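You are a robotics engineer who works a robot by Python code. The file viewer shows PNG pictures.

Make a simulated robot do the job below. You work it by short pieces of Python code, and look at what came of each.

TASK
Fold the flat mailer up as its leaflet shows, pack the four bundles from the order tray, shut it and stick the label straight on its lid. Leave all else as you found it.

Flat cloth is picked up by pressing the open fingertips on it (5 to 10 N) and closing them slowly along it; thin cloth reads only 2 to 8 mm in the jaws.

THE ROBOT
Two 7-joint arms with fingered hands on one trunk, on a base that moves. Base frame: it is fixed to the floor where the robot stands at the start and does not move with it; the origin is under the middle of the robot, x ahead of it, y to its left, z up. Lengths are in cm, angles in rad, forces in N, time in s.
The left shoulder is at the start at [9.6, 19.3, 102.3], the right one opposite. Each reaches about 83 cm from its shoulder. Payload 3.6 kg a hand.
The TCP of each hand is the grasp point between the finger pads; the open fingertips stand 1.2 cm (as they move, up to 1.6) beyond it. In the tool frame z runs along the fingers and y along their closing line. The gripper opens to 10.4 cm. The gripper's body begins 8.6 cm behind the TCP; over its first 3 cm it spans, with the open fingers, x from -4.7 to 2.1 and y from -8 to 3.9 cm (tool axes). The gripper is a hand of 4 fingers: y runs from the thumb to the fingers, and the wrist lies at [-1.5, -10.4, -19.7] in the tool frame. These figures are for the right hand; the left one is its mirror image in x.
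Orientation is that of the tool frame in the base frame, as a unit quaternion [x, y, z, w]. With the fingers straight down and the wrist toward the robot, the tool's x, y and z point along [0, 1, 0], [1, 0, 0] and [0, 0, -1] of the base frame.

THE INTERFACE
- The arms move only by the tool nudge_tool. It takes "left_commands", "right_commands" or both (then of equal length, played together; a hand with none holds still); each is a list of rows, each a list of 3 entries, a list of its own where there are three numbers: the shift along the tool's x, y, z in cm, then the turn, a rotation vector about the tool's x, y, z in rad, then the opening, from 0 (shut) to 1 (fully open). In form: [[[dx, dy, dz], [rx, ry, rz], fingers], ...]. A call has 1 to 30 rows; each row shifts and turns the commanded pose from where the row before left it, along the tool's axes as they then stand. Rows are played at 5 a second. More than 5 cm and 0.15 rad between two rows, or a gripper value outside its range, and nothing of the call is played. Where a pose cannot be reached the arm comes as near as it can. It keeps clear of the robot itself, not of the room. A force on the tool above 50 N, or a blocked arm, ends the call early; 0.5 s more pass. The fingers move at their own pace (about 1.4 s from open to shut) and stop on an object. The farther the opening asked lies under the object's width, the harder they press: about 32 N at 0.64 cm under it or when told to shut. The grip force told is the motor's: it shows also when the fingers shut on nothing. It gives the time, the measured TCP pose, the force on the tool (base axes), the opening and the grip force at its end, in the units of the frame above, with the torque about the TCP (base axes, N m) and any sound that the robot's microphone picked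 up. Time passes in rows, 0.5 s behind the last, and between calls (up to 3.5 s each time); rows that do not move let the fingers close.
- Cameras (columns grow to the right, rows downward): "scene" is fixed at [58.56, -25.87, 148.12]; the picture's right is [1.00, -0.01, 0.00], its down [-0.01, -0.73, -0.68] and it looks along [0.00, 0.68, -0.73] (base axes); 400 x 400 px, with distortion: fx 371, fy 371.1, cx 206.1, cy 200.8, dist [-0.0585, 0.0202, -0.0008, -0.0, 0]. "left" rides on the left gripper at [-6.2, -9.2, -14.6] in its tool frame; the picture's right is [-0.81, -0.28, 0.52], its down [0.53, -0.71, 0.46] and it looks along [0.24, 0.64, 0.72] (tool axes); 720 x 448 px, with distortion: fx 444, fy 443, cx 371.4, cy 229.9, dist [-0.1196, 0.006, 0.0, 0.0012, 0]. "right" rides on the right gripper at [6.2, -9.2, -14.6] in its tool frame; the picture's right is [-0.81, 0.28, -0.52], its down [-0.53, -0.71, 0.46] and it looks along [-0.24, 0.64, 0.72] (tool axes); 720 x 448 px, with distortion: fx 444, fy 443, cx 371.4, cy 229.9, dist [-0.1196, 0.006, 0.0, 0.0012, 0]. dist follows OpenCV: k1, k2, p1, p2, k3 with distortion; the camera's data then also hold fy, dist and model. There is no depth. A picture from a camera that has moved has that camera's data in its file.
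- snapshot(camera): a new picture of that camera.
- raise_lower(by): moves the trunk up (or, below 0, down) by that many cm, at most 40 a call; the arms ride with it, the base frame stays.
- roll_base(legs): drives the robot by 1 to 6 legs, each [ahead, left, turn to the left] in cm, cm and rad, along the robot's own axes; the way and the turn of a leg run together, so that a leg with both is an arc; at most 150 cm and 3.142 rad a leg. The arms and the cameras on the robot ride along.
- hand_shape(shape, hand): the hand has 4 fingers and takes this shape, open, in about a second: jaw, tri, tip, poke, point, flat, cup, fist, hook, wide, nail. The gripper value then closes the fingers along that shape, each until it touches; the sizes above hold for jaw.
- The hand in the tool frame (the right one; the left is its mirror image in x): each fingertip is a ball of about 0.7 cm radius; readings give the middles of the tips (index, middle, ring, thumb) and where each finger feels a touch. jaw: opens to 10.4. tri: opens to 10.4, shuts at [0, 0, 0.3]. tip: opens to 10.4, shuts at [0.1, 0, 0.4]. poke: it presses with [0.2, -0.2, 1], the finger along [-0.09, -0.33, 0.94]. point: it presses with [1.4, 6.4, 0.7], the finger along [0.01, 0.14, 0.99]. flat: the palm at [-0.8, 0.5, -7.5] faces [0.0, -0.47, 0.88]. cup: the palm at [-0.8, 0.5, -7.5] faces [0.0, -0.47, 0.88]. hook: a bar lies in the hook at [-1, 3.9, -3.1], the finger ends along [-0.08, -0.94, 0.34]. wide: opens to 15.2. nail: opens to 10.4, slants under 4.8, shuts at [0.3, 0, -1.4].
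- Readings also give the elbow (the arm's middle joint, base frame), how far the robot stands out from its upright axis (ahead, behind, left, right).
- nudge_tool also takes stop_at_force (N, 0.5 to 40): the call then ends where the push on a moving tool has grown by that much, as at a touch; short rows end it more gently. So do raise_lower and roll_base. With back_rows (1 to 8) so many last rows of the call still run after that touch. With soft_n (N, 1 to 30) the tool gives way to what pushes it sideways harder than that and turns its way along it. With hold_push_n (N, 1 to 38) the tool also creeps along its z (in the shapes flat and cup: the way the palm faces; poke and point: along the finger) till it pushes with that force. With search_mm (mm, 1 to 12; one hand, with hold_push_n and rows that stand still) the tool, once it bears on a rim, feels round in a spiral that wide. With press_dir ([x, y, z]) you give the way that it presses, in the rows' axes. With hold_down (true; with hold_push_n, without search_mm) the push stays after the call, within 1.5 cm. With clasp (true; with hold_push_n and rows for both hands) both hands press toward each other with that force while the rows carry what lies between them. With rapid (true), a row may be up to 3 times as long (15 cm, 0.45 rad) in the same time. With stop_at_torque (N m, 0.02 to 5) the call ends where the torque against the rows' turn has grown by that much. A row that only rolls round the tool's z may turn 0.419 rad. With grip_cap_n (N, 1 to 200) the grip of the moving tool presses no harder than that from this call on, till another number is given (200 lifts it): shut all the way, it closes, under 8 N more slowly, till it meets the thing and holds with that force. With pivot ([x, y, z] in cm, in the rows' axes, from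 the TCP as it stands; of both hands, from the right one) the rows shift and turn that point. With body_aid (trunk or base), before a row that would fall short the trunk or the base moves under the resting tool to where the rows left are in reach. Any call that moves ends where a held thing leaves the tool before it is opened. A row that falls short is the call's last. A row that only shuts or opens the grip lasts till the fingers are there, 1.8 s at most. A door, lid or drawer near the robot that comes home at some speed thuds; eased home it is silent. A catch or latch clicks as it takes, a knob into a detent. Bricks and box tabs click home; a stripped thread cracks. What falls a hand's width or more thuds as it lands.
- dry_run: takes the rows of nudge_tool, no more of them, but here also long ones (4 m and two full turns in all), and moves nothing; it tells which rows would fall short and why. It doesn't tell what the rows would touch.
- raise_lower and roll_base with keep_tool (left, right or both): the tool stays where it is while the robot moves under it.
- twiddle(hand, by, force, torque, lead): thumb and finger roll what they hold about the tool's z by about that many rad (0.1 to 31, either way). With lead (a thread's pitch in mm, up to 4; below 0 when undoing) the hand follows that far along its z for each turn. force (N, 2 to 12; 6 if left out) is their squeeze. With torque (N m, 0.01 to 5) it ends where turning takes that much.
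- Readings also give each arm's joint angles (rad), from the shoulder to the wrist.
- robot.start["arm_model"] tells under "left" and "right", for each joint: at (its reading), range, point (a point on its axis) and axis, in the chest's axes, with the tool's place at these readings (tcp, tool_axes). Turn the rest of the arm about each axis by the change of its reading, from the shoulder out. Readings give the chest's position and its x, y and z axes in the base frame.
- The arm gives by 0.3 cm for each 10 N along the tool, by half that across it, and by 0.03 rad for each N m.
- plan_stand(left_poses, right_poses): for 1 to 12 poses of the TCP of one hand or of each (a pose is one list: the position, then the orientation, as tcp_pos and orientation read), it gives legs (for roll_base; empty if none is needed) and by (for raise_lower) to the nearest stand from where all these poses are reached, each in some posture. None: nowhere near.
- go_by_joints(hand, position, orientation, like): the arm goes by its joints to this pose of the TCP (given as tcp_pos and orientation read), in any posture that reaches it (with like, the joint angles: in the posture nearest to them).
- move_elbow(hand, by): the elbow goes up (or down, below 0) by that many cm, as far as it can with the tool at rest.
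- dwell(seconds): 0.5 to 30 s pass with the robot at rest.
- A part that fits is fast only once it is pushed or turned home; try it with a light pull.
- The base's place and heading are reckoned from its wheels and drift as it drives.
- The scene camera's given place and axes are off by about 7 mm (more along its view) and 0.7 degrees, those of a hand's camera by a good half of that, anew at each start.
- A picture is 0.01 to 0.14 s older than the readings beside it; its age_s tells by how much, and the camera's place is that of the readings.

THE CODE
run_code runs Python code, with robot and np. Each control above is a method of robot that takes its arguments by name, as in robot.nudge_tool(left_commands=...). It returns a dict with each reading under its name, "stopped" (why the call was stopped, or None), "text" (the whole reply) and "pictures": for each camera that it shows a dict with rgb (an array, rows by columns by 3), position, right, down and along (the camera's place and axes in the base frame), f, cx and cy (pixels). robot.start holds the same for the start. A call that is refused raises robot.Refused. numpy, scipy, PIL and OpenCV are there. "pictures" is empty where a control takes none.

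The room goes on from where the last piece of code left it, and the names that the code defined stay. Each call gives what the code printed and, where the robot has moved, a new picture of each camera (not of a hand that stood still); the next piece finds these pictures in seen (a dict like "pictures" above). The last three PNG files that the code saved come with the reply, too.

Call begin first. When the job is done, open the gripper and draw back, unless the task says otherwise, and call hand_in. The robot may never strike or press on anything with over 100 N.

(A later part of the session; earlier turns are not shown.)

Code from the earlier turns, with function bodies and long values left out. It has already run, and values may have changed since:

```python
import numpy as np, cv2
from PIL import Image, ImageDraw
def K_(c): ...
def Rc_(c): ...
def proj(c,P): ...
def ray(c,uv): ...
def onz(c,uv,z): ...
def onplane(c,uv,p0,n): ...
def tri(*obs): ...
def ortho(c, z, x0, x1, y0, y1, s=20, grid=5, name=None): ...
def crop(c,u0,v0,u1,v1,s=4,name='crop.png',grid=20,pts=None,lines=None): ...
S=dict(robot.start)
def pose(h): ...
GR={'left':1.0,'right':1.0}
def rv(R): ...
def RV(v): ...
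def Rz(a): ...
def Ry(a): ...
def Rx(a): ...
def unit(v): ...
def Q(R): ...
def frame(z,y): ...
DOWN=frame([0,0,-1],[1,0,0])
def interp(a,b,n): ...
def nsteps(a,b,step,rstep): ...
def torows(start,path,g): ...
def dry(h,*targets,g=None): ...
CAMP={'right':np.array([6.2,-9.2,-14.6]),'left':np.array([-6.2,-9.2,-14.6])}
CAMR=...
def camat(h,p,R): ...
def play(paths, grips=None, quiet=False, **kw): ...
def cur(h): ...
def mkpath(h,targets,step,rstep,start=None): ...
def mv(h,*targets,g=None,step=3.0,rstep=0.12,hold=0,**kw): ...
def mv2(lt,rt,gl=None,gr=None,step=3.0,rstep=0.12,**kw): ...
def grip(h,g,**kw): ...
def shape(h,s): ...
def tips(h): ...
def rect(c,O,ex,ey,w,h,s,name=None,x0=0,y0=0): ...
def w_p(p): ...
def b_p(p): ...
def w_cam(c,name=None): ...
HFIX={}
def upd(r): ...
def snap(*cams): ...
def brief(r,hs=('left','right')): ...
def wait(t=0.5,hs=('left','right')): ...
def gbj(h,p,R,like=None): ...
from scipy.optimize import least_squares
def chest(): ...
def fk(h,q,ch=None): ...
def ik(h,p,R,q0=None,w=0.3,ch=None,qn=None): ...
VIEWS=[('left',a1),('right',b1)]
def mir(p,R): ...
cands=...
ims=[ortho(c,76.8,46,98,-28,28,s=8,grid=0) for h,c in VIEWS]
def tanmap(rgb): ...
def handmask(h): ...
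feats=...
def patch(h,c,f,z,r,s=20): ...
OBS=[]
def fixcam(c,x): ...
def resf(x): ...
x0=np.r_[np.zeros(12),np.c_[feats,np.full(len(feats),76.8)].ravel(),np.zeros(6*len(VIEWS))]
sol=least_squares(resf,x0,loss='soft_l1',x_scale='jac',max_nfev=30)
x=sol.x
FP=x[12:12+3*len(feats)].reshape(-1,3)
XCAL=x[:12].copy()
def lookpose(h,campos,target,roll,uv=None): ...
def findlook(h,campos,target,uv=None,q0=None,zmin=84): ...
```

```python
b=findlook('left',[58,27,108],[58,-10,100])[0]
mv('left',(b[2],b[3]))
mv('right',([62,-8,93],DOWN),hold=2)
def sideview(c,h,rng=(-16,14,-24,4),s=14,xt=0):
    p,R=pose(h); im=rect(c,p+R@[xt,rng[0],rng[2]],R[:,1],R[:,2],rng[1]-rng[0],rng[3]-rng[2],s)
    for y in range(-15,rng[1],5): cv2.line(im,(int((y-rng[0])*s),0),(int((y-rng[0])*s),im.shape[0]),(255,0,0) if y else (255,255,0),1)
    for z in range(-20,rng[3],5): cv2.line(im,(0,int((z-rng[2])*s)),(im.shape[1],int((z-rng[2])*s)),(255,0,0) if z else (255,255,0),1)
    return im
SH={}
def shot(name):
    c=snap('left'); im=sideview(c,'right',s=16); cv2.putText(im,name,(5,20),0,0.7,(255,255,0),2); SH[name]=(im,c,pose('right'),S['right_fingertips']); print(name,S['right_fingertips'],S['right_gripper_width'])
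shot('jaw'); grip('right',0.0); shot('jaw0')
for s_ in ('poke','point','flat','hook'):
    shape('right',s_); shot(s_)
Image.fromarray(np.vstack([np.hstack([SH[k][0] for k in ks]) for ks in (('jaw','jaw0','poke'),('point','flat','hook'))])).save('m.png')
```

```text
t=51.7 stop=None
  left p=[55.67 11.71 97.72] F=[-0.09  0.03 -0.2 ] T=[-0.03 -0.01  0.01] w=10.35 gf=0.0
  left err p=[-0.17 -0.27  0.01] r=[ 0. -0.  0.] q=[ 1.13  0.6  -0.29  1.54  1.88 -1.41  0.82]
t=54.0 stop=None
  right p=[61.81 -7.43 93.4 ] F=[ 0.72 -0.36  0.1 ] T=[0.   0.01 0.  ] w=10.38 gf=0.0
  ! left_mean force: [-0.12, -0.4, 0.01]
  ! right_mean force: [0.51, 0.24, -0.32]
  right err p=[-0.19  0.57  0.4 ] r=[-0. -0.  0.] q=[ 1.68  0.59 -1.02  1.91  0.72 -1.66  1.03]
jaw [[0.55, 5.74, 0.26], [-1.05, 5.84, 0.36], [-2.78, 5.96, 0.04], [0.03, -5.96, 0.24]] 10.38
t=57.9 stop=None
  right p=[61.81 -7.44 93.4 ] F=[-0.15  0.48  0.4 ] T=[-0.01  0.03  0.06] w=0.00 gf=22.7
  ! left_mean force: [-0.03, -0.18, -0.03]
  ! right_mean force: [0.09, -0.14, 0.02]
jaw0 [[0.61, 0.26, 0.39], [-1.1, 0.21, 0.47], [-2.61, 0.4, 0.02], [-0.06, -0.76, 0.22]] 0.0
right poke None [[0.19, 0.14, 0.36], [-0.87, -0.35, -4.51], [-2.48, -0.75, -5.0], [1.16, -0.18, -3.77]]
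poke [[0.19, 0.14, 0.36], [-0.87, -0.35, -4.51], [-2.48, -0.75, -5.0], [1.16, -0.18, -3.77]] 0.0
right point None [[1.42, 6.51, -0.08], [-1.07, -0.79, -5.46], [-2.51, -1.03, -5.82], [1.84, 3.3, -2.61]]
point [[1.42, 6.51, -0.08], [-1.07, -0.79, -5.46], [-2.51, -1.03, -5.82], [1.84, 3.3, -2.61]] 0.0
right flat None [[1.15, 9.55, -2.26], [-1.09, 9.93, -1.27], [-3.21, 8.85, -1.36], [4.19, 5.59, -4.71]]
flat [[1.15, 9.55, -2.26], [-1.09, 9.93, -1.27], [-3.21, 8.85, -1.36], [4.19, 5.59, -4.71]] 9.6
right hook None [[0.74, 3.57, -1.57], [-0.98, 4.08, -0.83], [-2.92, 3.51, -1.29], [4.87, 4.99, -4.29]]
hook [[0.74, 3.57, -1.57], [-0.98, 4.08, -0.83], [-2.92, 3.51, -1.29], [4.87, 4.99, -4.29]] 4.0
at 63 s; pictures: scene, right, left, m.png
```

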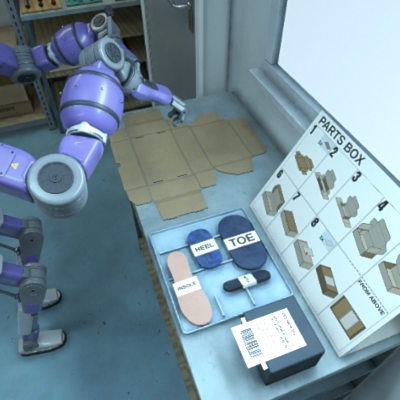

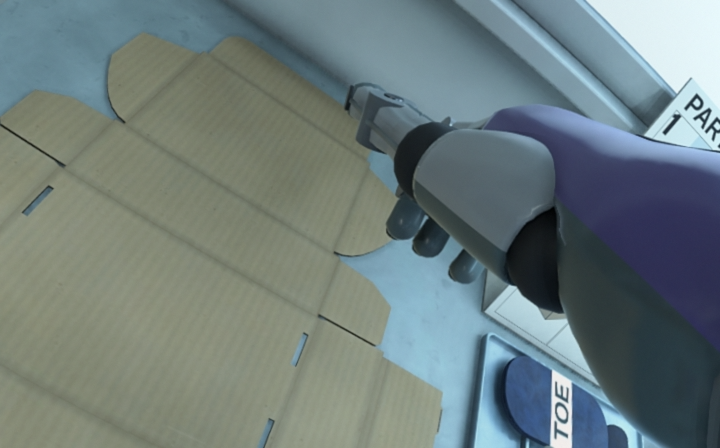

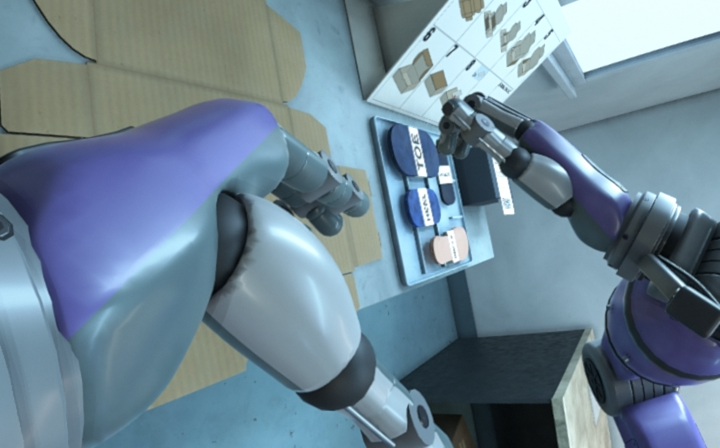

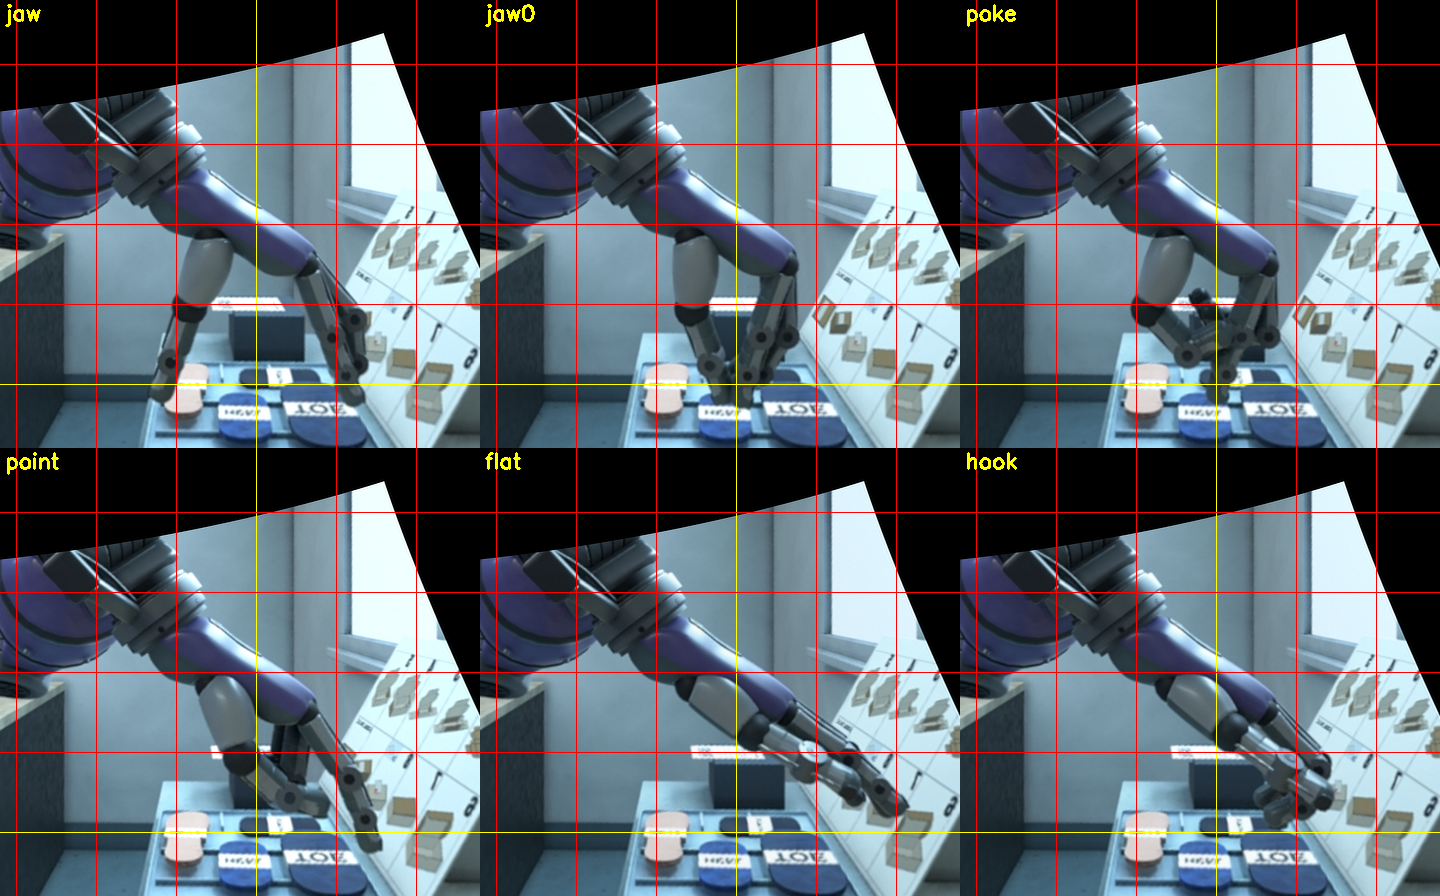

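```python
shape('right','nail'); shot('nail'); grip('right',0.4); shot('nail.4'); grip('right',0.0); shot('nail0')
shape('right','tip'); shot('tip'); shape('right','wide'); shot('wide'); shape('right','fist'); shot('fist')
Image.fromarray(np.vstack([np.hstack([SH[k][0] for k in ks]) for ks in (('nail','nail.4','nail0'),('tip','wide','fist'))])).save('m.png')
```

```text
right nail None [[-0.01, 5.58, 0.24], [-0.91, -0.29, -4.53], [-2.47, -0.76, -5.38], [0.33, -5.53, 0.31]]
nail [[-0.01, 5.58, 0.24], [-0.91, -0.29, -4.53], [-2.47, -0.76, -5.38], [0.33, -5.53, 0.31]] 9.66
t=66.2 stop=None
  right p=[61.81 -7.43 93.41] F=[ 0.61  0.53 -0.2 ] T=[ 0.02 -0.03  0.02] w=4.18 gf=0.0
  ! left_mean force: [0.08, 0.02, -0.12]
  ! right_mean force: [0.23, 0.02, -0.1]
nail.4 [[0.13, 2.76, -1.29], [-0.93, -0.47, -4.72], [-2.44, -0.7, -5.48], [0.11, -2.96, -1.51]] 4.18
t=68.3 stop=None
  right p=[61.81 -7.43 93.41] F=[-0.16 -0.16 -0.1 ] T=[-0.01 -0.02 -0.02] w=0.02 gf=7.1
  ! left_mean force: [-0.27, 0.0, 0.1]
  ! right_mean force: [0.02, -0.12, -0.13]
nail0 [[0.43, 0.4, -1.28], [-0.91, -0.25, -4.65], [-2.44, -0.7, -5.48], [0.33, -0.8, -1.48]] 0.02
right tip None [[0.01, 5.82, 0.25], [-0.91, -0.25, -4.65], [-2.44, -0.7, -5.48], [0.06, -5.57, 0.33]]
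tip [[0.01, 5.82, 0.25], [-0.91, -0.25, -4.65], [-2.44, -0.7, -5.48], [0.06, -5.57, 0.33]] 9.43
right wide None [[0.63, 8.15, -1.31], [-1.11, 7.73, -1.05], [-2.78, 7.58, -1.22], [-0.08, -8.35, -1.53]]
wide [[0.63, 8.15, -1.31], [-1.11, 7.73, -1.05], [-2.78, 7.58, -1.22], [-0.08, -8.35, -1.53]] 14.94
right fist None [[0.68, -0.45, -5.59], [-1.02, -0.73, -5.13], [-2.52, -1.14, -5.66], [2.13, 2.15, -1.96]]
fist [[0.68, -0.45, -5.59], [-1.02, -0.73, -5.13], [-2.52, -1.14, -5.66], [2.13, 2.15, -1.96]] 0.02
at 72 s; pictures: scene, right, m.png
```

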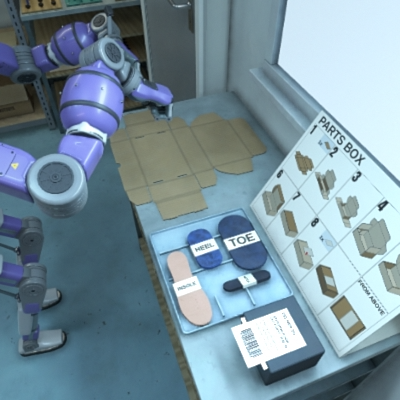

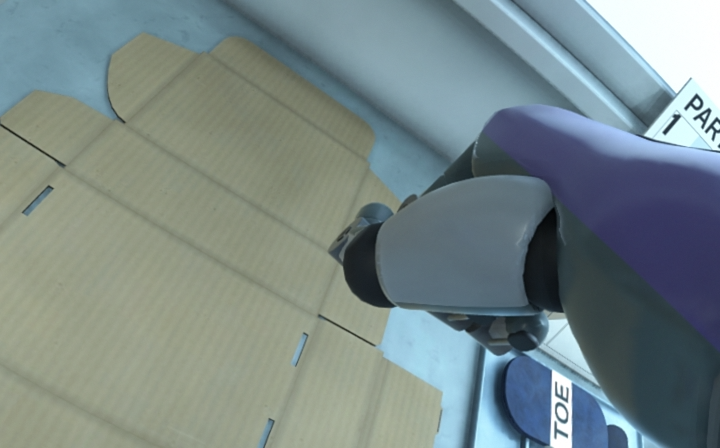

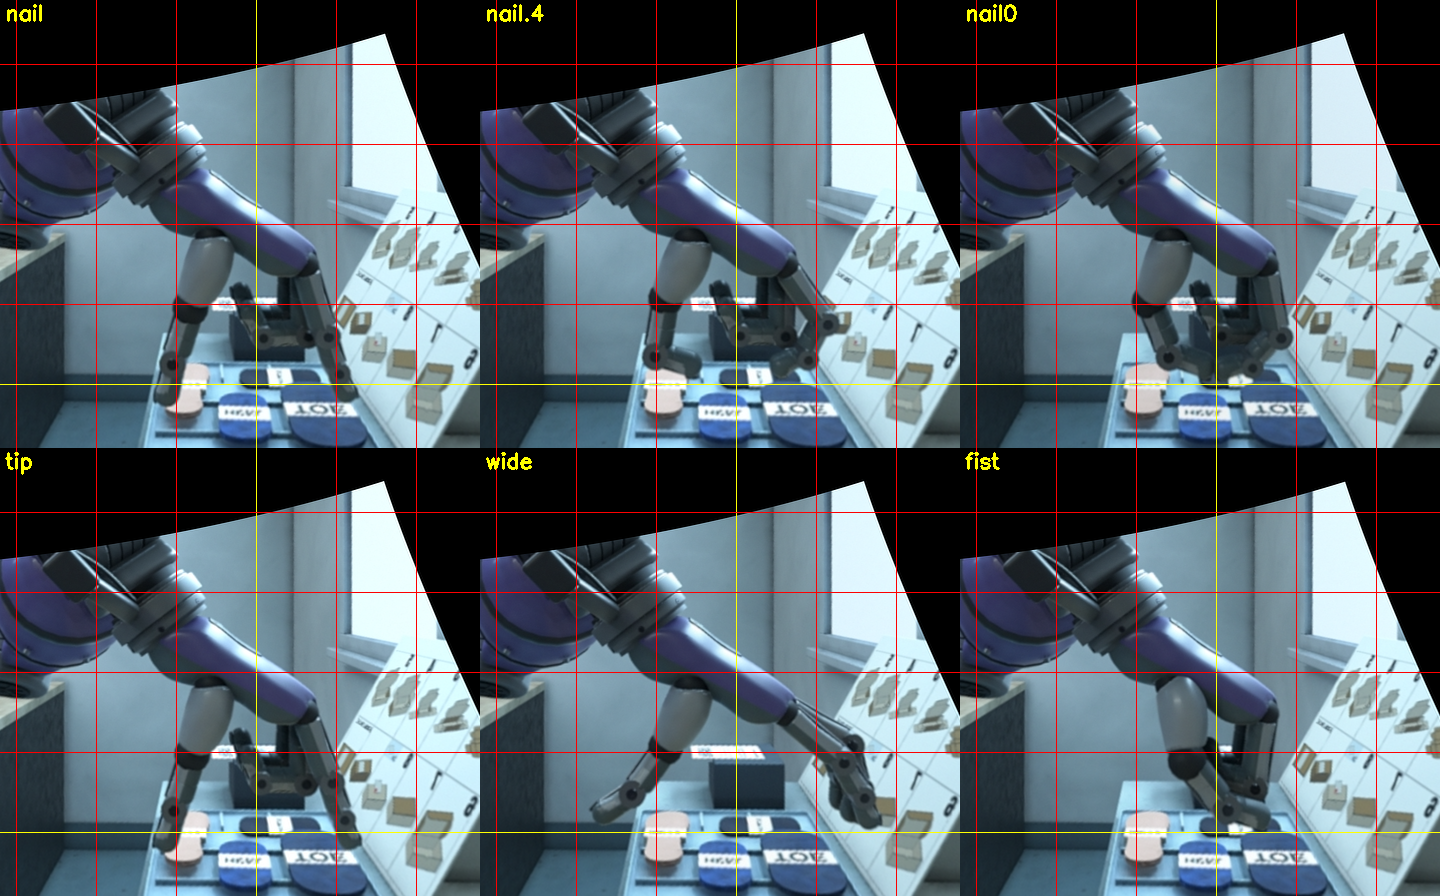

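```python
def mosaic(views,z,x0,x1,y0,y1,s,grid=5,name=None):
    ims=[];ms=[]
    for h,c in views:
        ims.append(ortho(c,z,x0,x1,y0,y1,s,grid=0).astype(np.float32)); cc=dict(c); cc['rgb']=handmask(h); ms.append((ortho(cc,z,x0,x1,y0,y1,s,grid=0)>250).astype(np.float32)[...,None])
    im=(sum(a*m for a,m in zip(ims,ms))/np.maximum(sum(ms),1e-3)).astype(np.uint8)
    for x_ in range(int(np.ceil(x0)),int(x1)+1):
        for y_ in range(int(np.ceil(y0)),int(y1)+1):
            if x_%grid==0 and y_%grid==0: cv2.drawMarker(im,(int((y1-y_)*s),int((x1-x_)*s)),(255,0,0),0,7)
    if name: Image.fromarray(im).save(name)
    return im
VF=[(h,fixcam(c,XCAL[:6] if h=='left' else XCAL[6:12])) for h,c in VIEWS]
mo=mosaic(VF,76.1,48,98,-27,28,25,name='m.png')
```

```text
at 72 s; pictures: m.png
```

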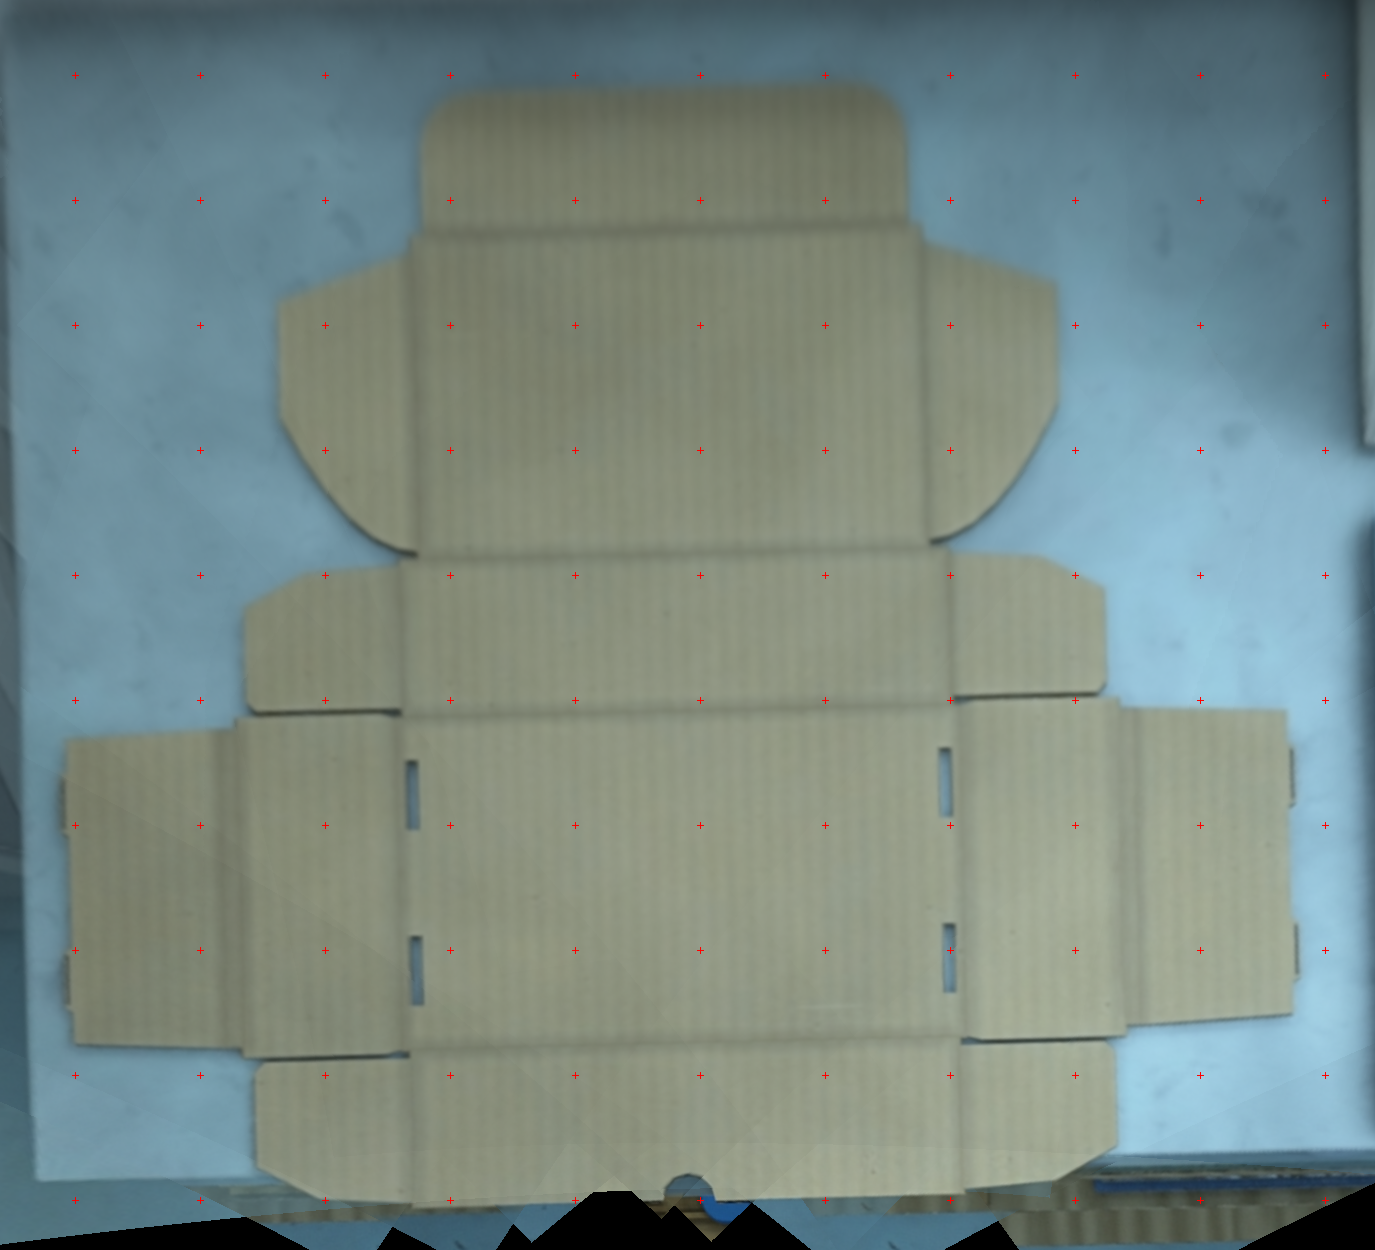

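```python
lib6 = r'''
BOX=dict(c=np.array([62.95,0.77,76.0]),psi=0.0244)
def bw(p): return BOX['c']+np.array(p,float)@Rz(BOX['psi']).T
def wb(p): return (np.array(p,float)-BOX['c'])@Rz(BOX['psi'])
def bR(R): return Rz(BOX['psi'])@R
HD,HW,HH=6.65,11.25,6.3
ANG=dict(F=0,B=0,FL=0,FR=0,BL=0,BR=0,L1=0,L2=0,L3=0,R1=0,R2=0,R3=0,lid=0,T=0,WL=0,WR=0)
def panels(A=None):
    # each: (origin, u (away from the hinge), v (along the hinge), n (inner face), polygon in u,v), box frame
    A={**ANG,**(A or {})}; P={}
    def child(par,o,u,ang,poly):
        O,U,V,N=par[:4]; o=O+o[0]*U+o[1]*V; uu=u[0]*U+u[1]*V; vv=(U if abs(u[1])>0 else V); a=np.radians(ang)
        return (o,uu*np.cos(a)+N*np.sin(a),vv,N*np.cos(a)-uu*np.sin(a),np.array(poly,float))
    rect_=lambda l,w0,w1=None:[(0,-w0),(l,-(w1 or w0)),(l,(w1 or w0)),(0,w0)]
    fl=(np.zeros(3),np.array([1.,0,0]),np.array([0,1.,0]),np.array([0,0,1.]),np.array([(-HD,-HW),(HD,-HW),(HD,HW),(-HD,HW)])); P['floor']=fl
    P['F']=child(fl,(-HD,0),(-1,0),A['F'],rect_(HH,11.0)); P['B']=child(fl,(HD,0),(1,0),A['B'],rect_(HH,11.0))
    ear=[(0,.3),(6.2,.3),(6.2,4.5),(3.8,5.9),(0,6.1)]
    for w in 'FB':
        for s,sg in (('L',1),('R',-1)): P[w+s]=child(P[w],(0,sg*11.0),(0,sg),A[w+s],ear)
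    for s,sg in (('L',1),('R',-1)):
        P[s+'1']=child(fl,(0,sg*HW),(0,sg),A[s+'1'],rect_(6.4,6.78)); P[s+'2']=child(P[s+'1'],(6.4,0),(1,0),A[s+'2'],rect_(.8,6.4)); P[s+'3']=child(P[s+'2'],(.8,0),(1,0),A[s+'3'],rect_(5.95,6.35,6.1))
    P['lid']=child(P['B'],(HH,0),(1,0),A['lid'],rect_(12.9,10.2))
    P['T']=child(P['lid'],(12.9,0),(1,0),A['T'],[(0,-9.7),(3.8,-9.7),(5.1,-9.1),(5.7,-7.8),(5.7,7.8),(5.1,9.1),(3.8,9.7),(0,9.7)])
    for s,sg in (('L',1),('R',-1)): P['W'+s]=child(P['lid'],(0,sg*10.2),(0,sg),A['W'+s],[(0,.2),(1.5,.8),(3.2,2.4),(5.4,5.8),(5.4,10.5),(0,12.2)])
    return P
def boxlines(A=None,only=None):
    L=[]
    for k,(o,u,v,n,pl) in panels(A).items():
        if only and k not in only: continue
        pts=bw(o+pl[:,:1]*u+pl[:,1:]*v); L+=[(pts[i-1],pts[i]) for i in range(len(pts))]
    return L
def over(c,A=None,s=2,name='ov.png',box=None,only=None,pts=None):
    H,W=c['rgb'].shape[:2]; b=box or (0,0,W,H)
    return crop(c,*b,s=s,name=name,grid=50 if s<3 else 20,lines=boxlines(A,only),pts=pts)
# hand as chains of (x,y,z,r), right hand, tool frame
BODY=[[(0.4,2.2,-8.3,1.5),(0.4,-3.5,-11.8,2)],[(-3,2.2,-8.3,1.5),(-3,-3.5,-11.8,2)],[(-1.3,-5.5,-13.2,3.3),(-1.5,-10.4,-19.7,4)],[(6.2,-9.4,-15,1.5),(6.8,-11,-16.8,2)]]
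def curled(x): return [(x,3.3,-7.5,1),(x,3.2,-3,.9),(x,.8,-2.7,.8),(x,-.7,-5,.7)]
def handchains(sh,g=1.0):
    if sh=='point': return [[(1,3.3,-7.5,1),(1.2,5.6,-3.4,.9),(1.4,6.2,-1.4,.75),(1.42,6.5,-.08,.7)],curled(-1.1),curled(-2.8),[(1,-2.2,-8.8,1.5),(1.3,-1.2,-5,1.2),(1.6,1.8,-2.2,.9),(1.84,3.3,-2.6,.7)]]
    if sh=='poke': return [[(.8,3.3,-7.5,1),(.5,2.2,-2.9,.9),(.3,.8,-.8,.75),(.19,.14,.36,.7)],curled(-1),curled(-2.7),[(0,-2.6,-8.8,1.5),(.5,-4.2,-4.6,1.2),(1,-1.7,-1.9,.9),(1.16,-.18,-3.77,.7)]]
    if sh=='flat': return [[(1,3.3,-7.5,1),(1.15,9.55,-2.26,.7)],[(-1.1,3.6,-7.3,1),(-1.09,9.93,-1.27,.7)],[(-3.1,3.2,-7.6,1),(-3.21,8.85,-1.36,.7)],[(1,-2.5,-9,1.5),(2.8,1.3,-6.5,1.2),(4.19,5.59,-4.71,.7)]]
    y=.6+5.3*g
    fin=lambda x:[(x,3.3,-7.5,1),(x,2.2+2.9*g+(.5 if x<0 else 0),-3,.9),(x,y,.3,.7)]
    th=[(0,-2.6,-8.8,1.5),(0,-2.4-1.8*g,-4.8,1.2),(0,-1.6-3.8*g,-1.3,.85),(0,-y,.25,.7)]
    if sh=='jaw': return [fin(.6),fin(-1.1),fin(-2.8),th]
    if sh=='tri': return [fin(.85),fin(-.85),curled(-2.8),th]
    if sh=='tip': return [fin(.1),curled(-1),curled(-2.7),th]
    if sh=='nail': return [[(.6,3.3,-7.5,1),(.3,3+6*g,-3.3,.9),(.2,2.2+5.5*g,-1.6,.8),(.15,.4+5.9*g,-1.3,.7)],curled(-1),curled(-2.7),[(0,-2.6,-8.8,1.5),(0,-4-2*g,-4.8,1.2),(0,-2.9-5.5*g,-1.7,.85),(.1,-.8-5.4*g,-1.5,.7)]]
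def spheres(h,sh,p,R,g=1.0):
    out=[];lab=[]
    for i,ch in enumerate(handchains(sh,g)+BODY):
        ch=np.array(ch,float)
        for a,b in zip(ch[:-1],ch[1:]):
            n=max(2,int(np.linalg.norm(b[:3]-a[:3])/.5)); out.append(np.linspace(a,b,n)); lab+=[i]*n
    o=np.vstack(out)
    if h=='left': o[:,0]*=-1
    return np.array(p)+o[:,:3]@R.T,o[:,3],np.array(lab)
PART=['index','middle','ring','thumb','palm','palm','wrist','cam']
def pdist(pan,X):
    o,u,v,n,pl=pan; d=X-o; a=np.c_[d@u,d@v]; hgt=d@n; best=np.full(len(X),1e9); pos=np.ones(len(X),bool); neg=pos.copy()
    for i in range(len(pl)):
        e=pl[i]-pl[i-1]; w=a-pl[i-1]; t=np.clip(w@e/(e@e),0,1); best=np.minimum(best,np.linalg.norm(w-t[:,None]*e,axis=1)); cr=e[0]*w[:,1]-e[1]*w[:,0]; pos&=cr>=0; neg&=cr<=0
    best[pos|neg]=0
    return np.hypot(best,hgt)
def clear(h,sh,p,R,A=None,g=1.0,lim=0.8,skip=('floor',)):
    X,r,lab=spheres(h,sh,p,R,g); Xb=wb(X); out={}
    for k,pan in panels(A).items():
        if k in skip: continue
        d=pdist(pan,Xb)-r-.12
        for l in set(lab[d<lim]): out[k+':'+PART[l]]=round(float(d[lab==l].min()),1)
    edge=51.4-0.0244*X[:,1]; d=np.hypot(np.maximum(edge-X[:,0],0),np.maximum(X[:,2]-ZT,0))-r
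    for l in set(lab[d<lim]): out['table:'+PART[l]]=round(float(d[lab==l].min()),1)
    return out
ZT=75.87
def hh(a,b):
    X,r,l=spheres(*a); Y,s,m=spheres(*b); d=np.linalg.norm(X[:,None]-Y[None],axis=2)-r[:,None]-s[None]; i,j=np.unravel_index(d.argmin(),d.shape); return round(float(d.min()),1),PART[l[i]],PART[m[j]]
TIPL={'point':np.array([1.42,6.51,-0.08]),'poke':np.array([.19,.14,.36])}
def tl(h,v): return np.array(v,float)*([-1,1,1] if h=='left' else [1,1,1])
def attip(h,sh,pb,Rb):
    R=bR(Rb); v=TIPL[sh] if isinstance(sh,str) else sh
    return bw(pb)-R@tl(h,v),R
def ori(yaw=0,pitch=0,roll=0):
    return Rz(np.radians(yaw))@Ry(-np.radians(pitch))@Rx(np.radians(roll))@DOWN
def settle(h,p,R,tol=0.12,n=2,**kw):
    for i in range(n):
        a,B=pose(h)
        if np.linalg.norm(a-p)<tol and np.linalg.norm(rv(B@R.T))<0.012: break
        mv(h,(p,R),quiet=True,**kw)
    a,B=pose(h); print('  %s at %s err %s F=%s q=%s'%(h,a,a-p,S[h+'_contact_force'],np.array(S[h+'_joint angles'])))
def go(h,*t,**kw):
    r=mv(h,*t,quiet=True,**kw)
    if r['stopped'] or len([l for l in r['text'].split('\n') if 'short' in l or 'sound' in l]): brief(r,(h,))
    if not r['stopped']: settle(h,np.array(t[-1][0],float),t[-1][1])
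    return r
def ikpath(h,path,q0=None):
    q=q0; out=[]
    for p,R in path:
        q,ep,er=ik(h,p,R,q,w=0.05); out.append((q,ep,er))
    return out
'''
open('lib6.py','w').write(lib6); exec(lib6)
def arcF(th,r,by,off=0.85):
    a=np.radians(th); return np.array([-HD-r*np.cos(a)-off*np.sin(a),by,r*np.sin(a)-off*np.cos(a)])
HL=(bw([1.0,4.5,1.0]),bR(ori(-75,0))); print(ik('left',*HL))
for th,r_,pit in [(0,6.0,48),(15,5.7,48),(30,5.3,42),(60,5,30),(90,5,20),(120,5,10),(135,5,10)]:
    p,R=attip('right','point',arcF(th,r_,-3.5),ori(25,pit))
    print(th,p,clear('right','point',p,R,{'F':th}),clear('left','jaw',*HL,{'F':th},g=.5),hh(('right','point',p,R),('left','jaw',*HL,.5)),ik('right',p,R))
```

```text
(array([ 1.43,  0.35, -0.88,  1.21,  1.27, -1.19, -0.77]), np.float64(0.008513592658548818), np.float64(0.0002136309496059953))
0 [47.17 -6.22 70.26] {'F:index': -0.1, 'table:index': 0.4} {'table:index': 0.1, 'table:middle': 0.1, 'table:ring': 0.1, 'table:thumb': 0.2} (13.4, 'index', 'index') (array([ 1.31,  0.81, -2.06,  1.87, -1.27, -1.2 ,  2.24]), np.float64(0.008661839605422028), np.float64(0.00048580237627982026))
15 [47.45 -6.21 71.76] {'F:index': -0.1, 'table:index': 0.4} {'table:index': 0.1, 'table:middle': 0.1, 'table:ring': 0.1, 'table:thumb': 0.2} (13.0, 'index', 'index') (array([ 1.29,  0.85, -2.  ,  1.92, -1.26, -1.16,  2.2 ]), np.float64(0.008971668160608298), np.float64(0.000496429491221163))
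30 [47.72 -6.41 73.5 ] {'F:index': -0.1} {'table:index': 0.1, 'table:middle': 0.1, 'table:ring': 0.1, 'table:thumb': 0.2} (12.2, 'index', 'index') (array([ 1.16,  0.95, -1.73,  2.06, -1.12, -0.95,  1.99]), np.float64(0.01033425711113299), np.float64(0.0005553162649063247))
60 [48.77 -6.73 76.58] {'F:index': 0.0} {'table:index': 0.1, 'table:middle': 0.1, 'table:ring': 0.1, 'table:thumb': 0.2} (10.5, 'index', 'index') (array([ 0.94,  0.99, -1.25,  2.24, -0.5 , -0.77,  1.4 ]), np.float64(0.00909353357388511), np.float64(0.0004443267285239296))
90 [50.71 -6.89 78.7 ] {'F:index': 0.0} {'table:index': 0.1, 'table:middle': 0.1, 'table:ring': 0.1, 'table:thumb': 0.2} (8.3, 'index', 'index') (array([ 1.12,  0.97, -1.22,  2.27,  0.01, -0.89,  1.1 ]), np.float64(0.0056243606511921646), np.float64(0.0002602255925507056))
120 [53.05 -6.96 79.55] {'F:index': 0.0} {'table:index': 0.1, 'table:middle': 0.1, 'table:ring': 0.1, 'table:thumb': 0.2} (6.0, 'index', 'index') (array([ 1.29,  0.9 , -1.2 ,  2.19,  0.39, -1.02,  0.9 ]), np.float64(0.0033980412504127375), np.float64(0.00015420333259879058))
135 [54.22 -6.94 78.93] {'F:index': 0.0} {'table:index': 0.1, 'table:middle': 0.1, 'table:ring': 0.1, 'table:thumb': 0.2} (5.1, 'index', 'index') (array([ 1.29,  0.88, -1.2 ,  2.13,  0.4 , -0.99,  0.88]), np.float64(0.0032432557675883596), np.float64(0.00015163885264167469))
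at 72 s; pictures: none, as the robot has not moved
```

```python
shape('right','point')
pR,RR=attip('right','point',[-19,-8,12],ori(25,35))
go('right',(pR,RR))
HL=(bw([1.0,4.5,5.0]),bR(ori(-70,0)))
go('left',(HL[0]+[0,3,10],HL[1]),HL,g=0.5)
print(S['left_fingertips'],tips('left'))
r=mv('left',(HL[0]-[0,0,5],HL[1]),step=0.3,stop_at_force=3)
print(tips('left'))
```

```text
right point None [[1.4, 6.57, -0.1], [-1.02, -0.79, -5.38], [-2.54, -0.96, -5.68], [1.95, 3.35, -2.64]]
t=74.8 stop=None
  right p=[50.3  -9.53 88.08] F=[-0.27  0.73  0.  ] T=[-0.03  0.    0.  ] w=0.02 gf=0.1
  ! right hand out of reach, approached as far as the arm can: row 5 (row 5: joint 4 at its end (1 is at the shoulder); short by 1.8 cm and 0.052 rad)
  right at [50.1  -9.68 87.87] err [10.05  1.64  3.67] F=[0.67 0.4  0.6 ] q=[ 1.24  1.03 -1.08  2.51  0.21 -1.26  1.19]
  left at [63.82  5.32 81.08] err [-0.02  0.02  0.08] F=[-0.45 -0.37  0.5 ] q=[ 1.43  0.35 -0.77  1.32  1.18 -1.29 -0.62]
[[-0.65, 3.36, 0.42], [1.08, 3.33, 0.44], [2.65, 3.4, -0.02], [0.0, -3.46, 0.3]] [[64.41  1.95 80.66]
 [66.01  2.59 80.62]
 [67.51  3.09 81.07]
 [62.58  8.55 80.79]]
t=83.3 stop=stopped in row 14 (left hand): the force on the tool changed by as much as was asked; the commanded pose now lies on the row's line, as far along as the tool got
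  left p=[63.8   5.23 77.51] F=[-0.45 -0.37  0.6 ] T=[ 0.03 -0.    0.01] w=5.09 gf=0.0
  ! left_touch: [-, [0.65, 3.26, 1.17], -, -]
  ! stopped in row 14 (left hand): the force on the tool changed by as much as was asked; the commanded pose now lies on the row's line, as far along as the tool got
  left err p=[-0.04 -0.07  1.51] r=[-0.01 -0.    0.  ] q=[ 1.38  0.34 -0.8   1.27  1.17 -1.21 -0.66]
[[64.42  1.86 77.11]
 [66.02  2.52 77.09]
 [67.51  3.03 77.54]
 [62.53  8.45 77.19]]
at 83 s; pictures: scene, right, left
```

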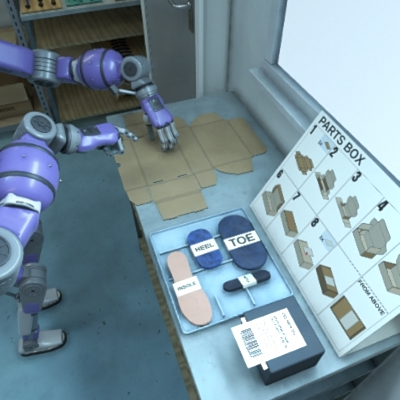

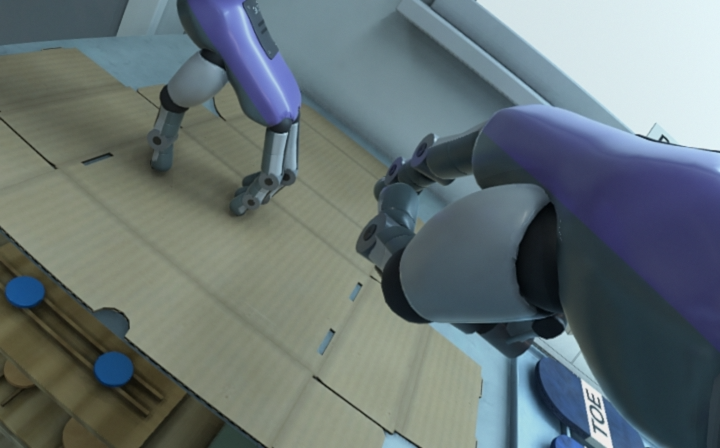

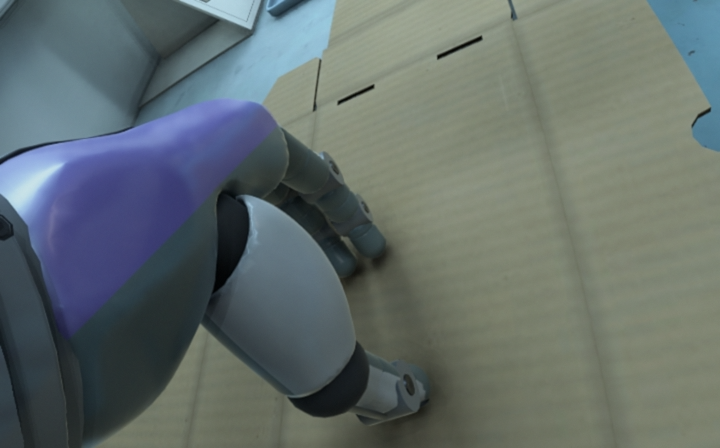

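```python
BOX['c'][2]=76.15; ZT=76.0
def press(h,n,rows=6,down=True,**kw):
    r=upd(robot.nudge_tool(**{h+'_commands':[[[0,0,0],[0,0,0],GR[h]]]*rows},hold_push_n=n,**({'hold_down':True} if down else {}),**kw)); brief(r,(h,)); return r
press('left',10,rows=10)
print(tips('left'))
T=[attip('right','point',[-15.5,-6,5],ori(25,38)),attip('right','point',[-15.5,-4,-1.6],ori(25,40)),attip('right','point',[-12.7,-4,-1.6],ori(25,40))]
T+=[attip('right','point',arcF(th,r_,-4),ori(25,pit)) for th,r_,pit in [(0,6.0,40),(15,5.7,38),(30,5.3,34),(60,5,26),(90,5,18),(120,5,10)]]
for t,o in zip(T,ikpath('right',T)): print(t[0],o,clear('right','point',*t))
print(dry('right',*T))
```

```text
t=85.8 stop=None
  left p=[63.79  5.05 77.48] F=[-0.52  1.24  9.8 ] T=[ 0.02 -0.03  0.02] w=5.23 gf=0.0
  ! left_mean force: [-0.7, 0.16, 9.43]
  ! left_touch: [-, [0.94, 3.28, 1.18], -, [-0.47, -3.91, 1.22]]
  ! right_mean force: [-0.11, 0.08, 0.2]
[[64.41  1.69 77.07]
 [66.01  2.35 77.05]
 [67.5   2.86 77.51]
 [62.59  8.33 77.15]]
[43.68 -9.14 77.08] (array([ 0.82,  1.13, -1.37,  2.3 , -1.03, -0.82,  1.78]), np.float64(0.00025758116883248933), np.float64(1.2571404907732687e-05)) {}
[43.76 -7.07 70.3 ] (array([ 0.77,  0.95, -1.41,  2.03, -1.26, -0.82,  1.95]), np.float64(6.812936891577739e-05), np.float64(3.0354105369842843e-06)) {}
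[46.56 -7.   70.3 ] (array([ 0.82,  0.93, -1.39,  1.98, -1.21, -0.77,  1.96]), np.float64(1.0553316431435052e-05), np.float64(3.394732053859858e-07)) {'F:index': 0.2, 'table:index': 0.4}
[46.61 -7.   71.05] (array([ 0.83,  0.94, -1.39,  2.01, -1.19, -0.77,  1.93]), np.float64(8.00694914254726e-06), np.float64(3.775264505511956e-07)) {'F:index': -0.2, 'table:index': 0.4}
[46.76 -7.06 72.73] (array([ 0.87,  0.97, -1.39,  2.09, -1.05, -0.77,  1.82]), np.float64(3.3578374372491e-05), np.float64(1.7317247040375662e-06)) {'F:index': -0.2, 'table:index': 0.4}
[47.22 -7.16 74.36] (array([ 0.95,  1.01, -1.41,  2.17, -0.82, -0.78,  1.67]), np.float64(4.80009112147159e-05), np.float64(2.552326856125657e-06)) {}
[48.59 -7.33 77.13] (array([ 1.16,  1.04, -1.46,  2.28, -0.38, -0.84,  1.43]), np.float64(7.895839144268763e-05), np.float64(4.276175910257261e-06)) {}
[50.66 -7.43 79.06] (array([ 1.37,  1.01, -1.48,  2.28,  0.03, -0.9 ,  1.24]), np.float64(6.35447814142561e-05), np.float64(3.4727822159998063e-06)) {}
[53.06 -7.46 79.7 ] (array([ 1.54,  0.95, -1.49,  2.19,  0.37, -0.95,  1.08]), np.float64(5.101476591377733e-05), np.float64(2.7747688710283654e-06)) {}
every row is in reach
right fingertips at the last pose, as now bent (base frame): [[42.0, 55.2, 80.7], [38.2, 47.9, 85.1], [39.0, 46.6, 85.6], [39.2, 52.9, 82.8]]
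at 86 s; pictures: scene
```

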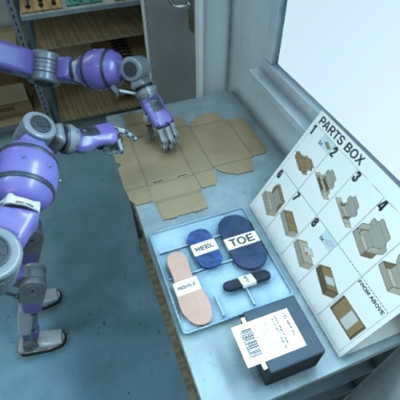

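```python
go('right',T[0],T[1],step=2)
r=mv('right',T[2],step=0.4,stop_at_force=3); print(wb(tips('right')[0]))
a,b=snap('left','right'); over(a,name='oa.png',s=1.5 and 2); over(b,name='ob.png')
```

```text
t=86.5 stop=None
  right p=[49.88 -9.74 87.08] F=[ 0.   0.  -0.5] T=[ 0.02 -0.03  0.01] w=0.02 gf=0.0
  ! left_touch: [[-1.03, 3.48, 1.25], -, -, [-0.45, -3.84, 1.22]]
  ! right hand out of reach, approached as far as the arm can: row 1 (row 1: joint 4 at its end (1 is at the shoulder); short by 0.9 cm and 0.035 rad)
  right at [43.8  -7.25 70.39] err [ 0.03 -0.17  0.09] F=[0.07 0.5  1.1 ] q=[ 0.61  0.92 -1.2   2.03 -1.28 -0.72  1.9 ]
t=90.8 stop=None
  right p=[46.65 -7.   70.2 ] F=[-0.67 -0.08  0.2 ] T=[ 0.02 -0.02 -0.02] w=0.02 gf=0.0
  ! left_touch: [-, [0.82, 3.18, 1.19], -, [-0.4, -3.76, 1.08]]
  right err p=[ 0.09  0.   -0.1 ] r=[-0. -0. -0.] q=[ 0.66  0.89 -1.18  1.97 -1.23 -0.67  1.89]
[-12.65  -4.16  -1.88]
at 91 s; pictures: scene, right, oa.png, ob.png
```

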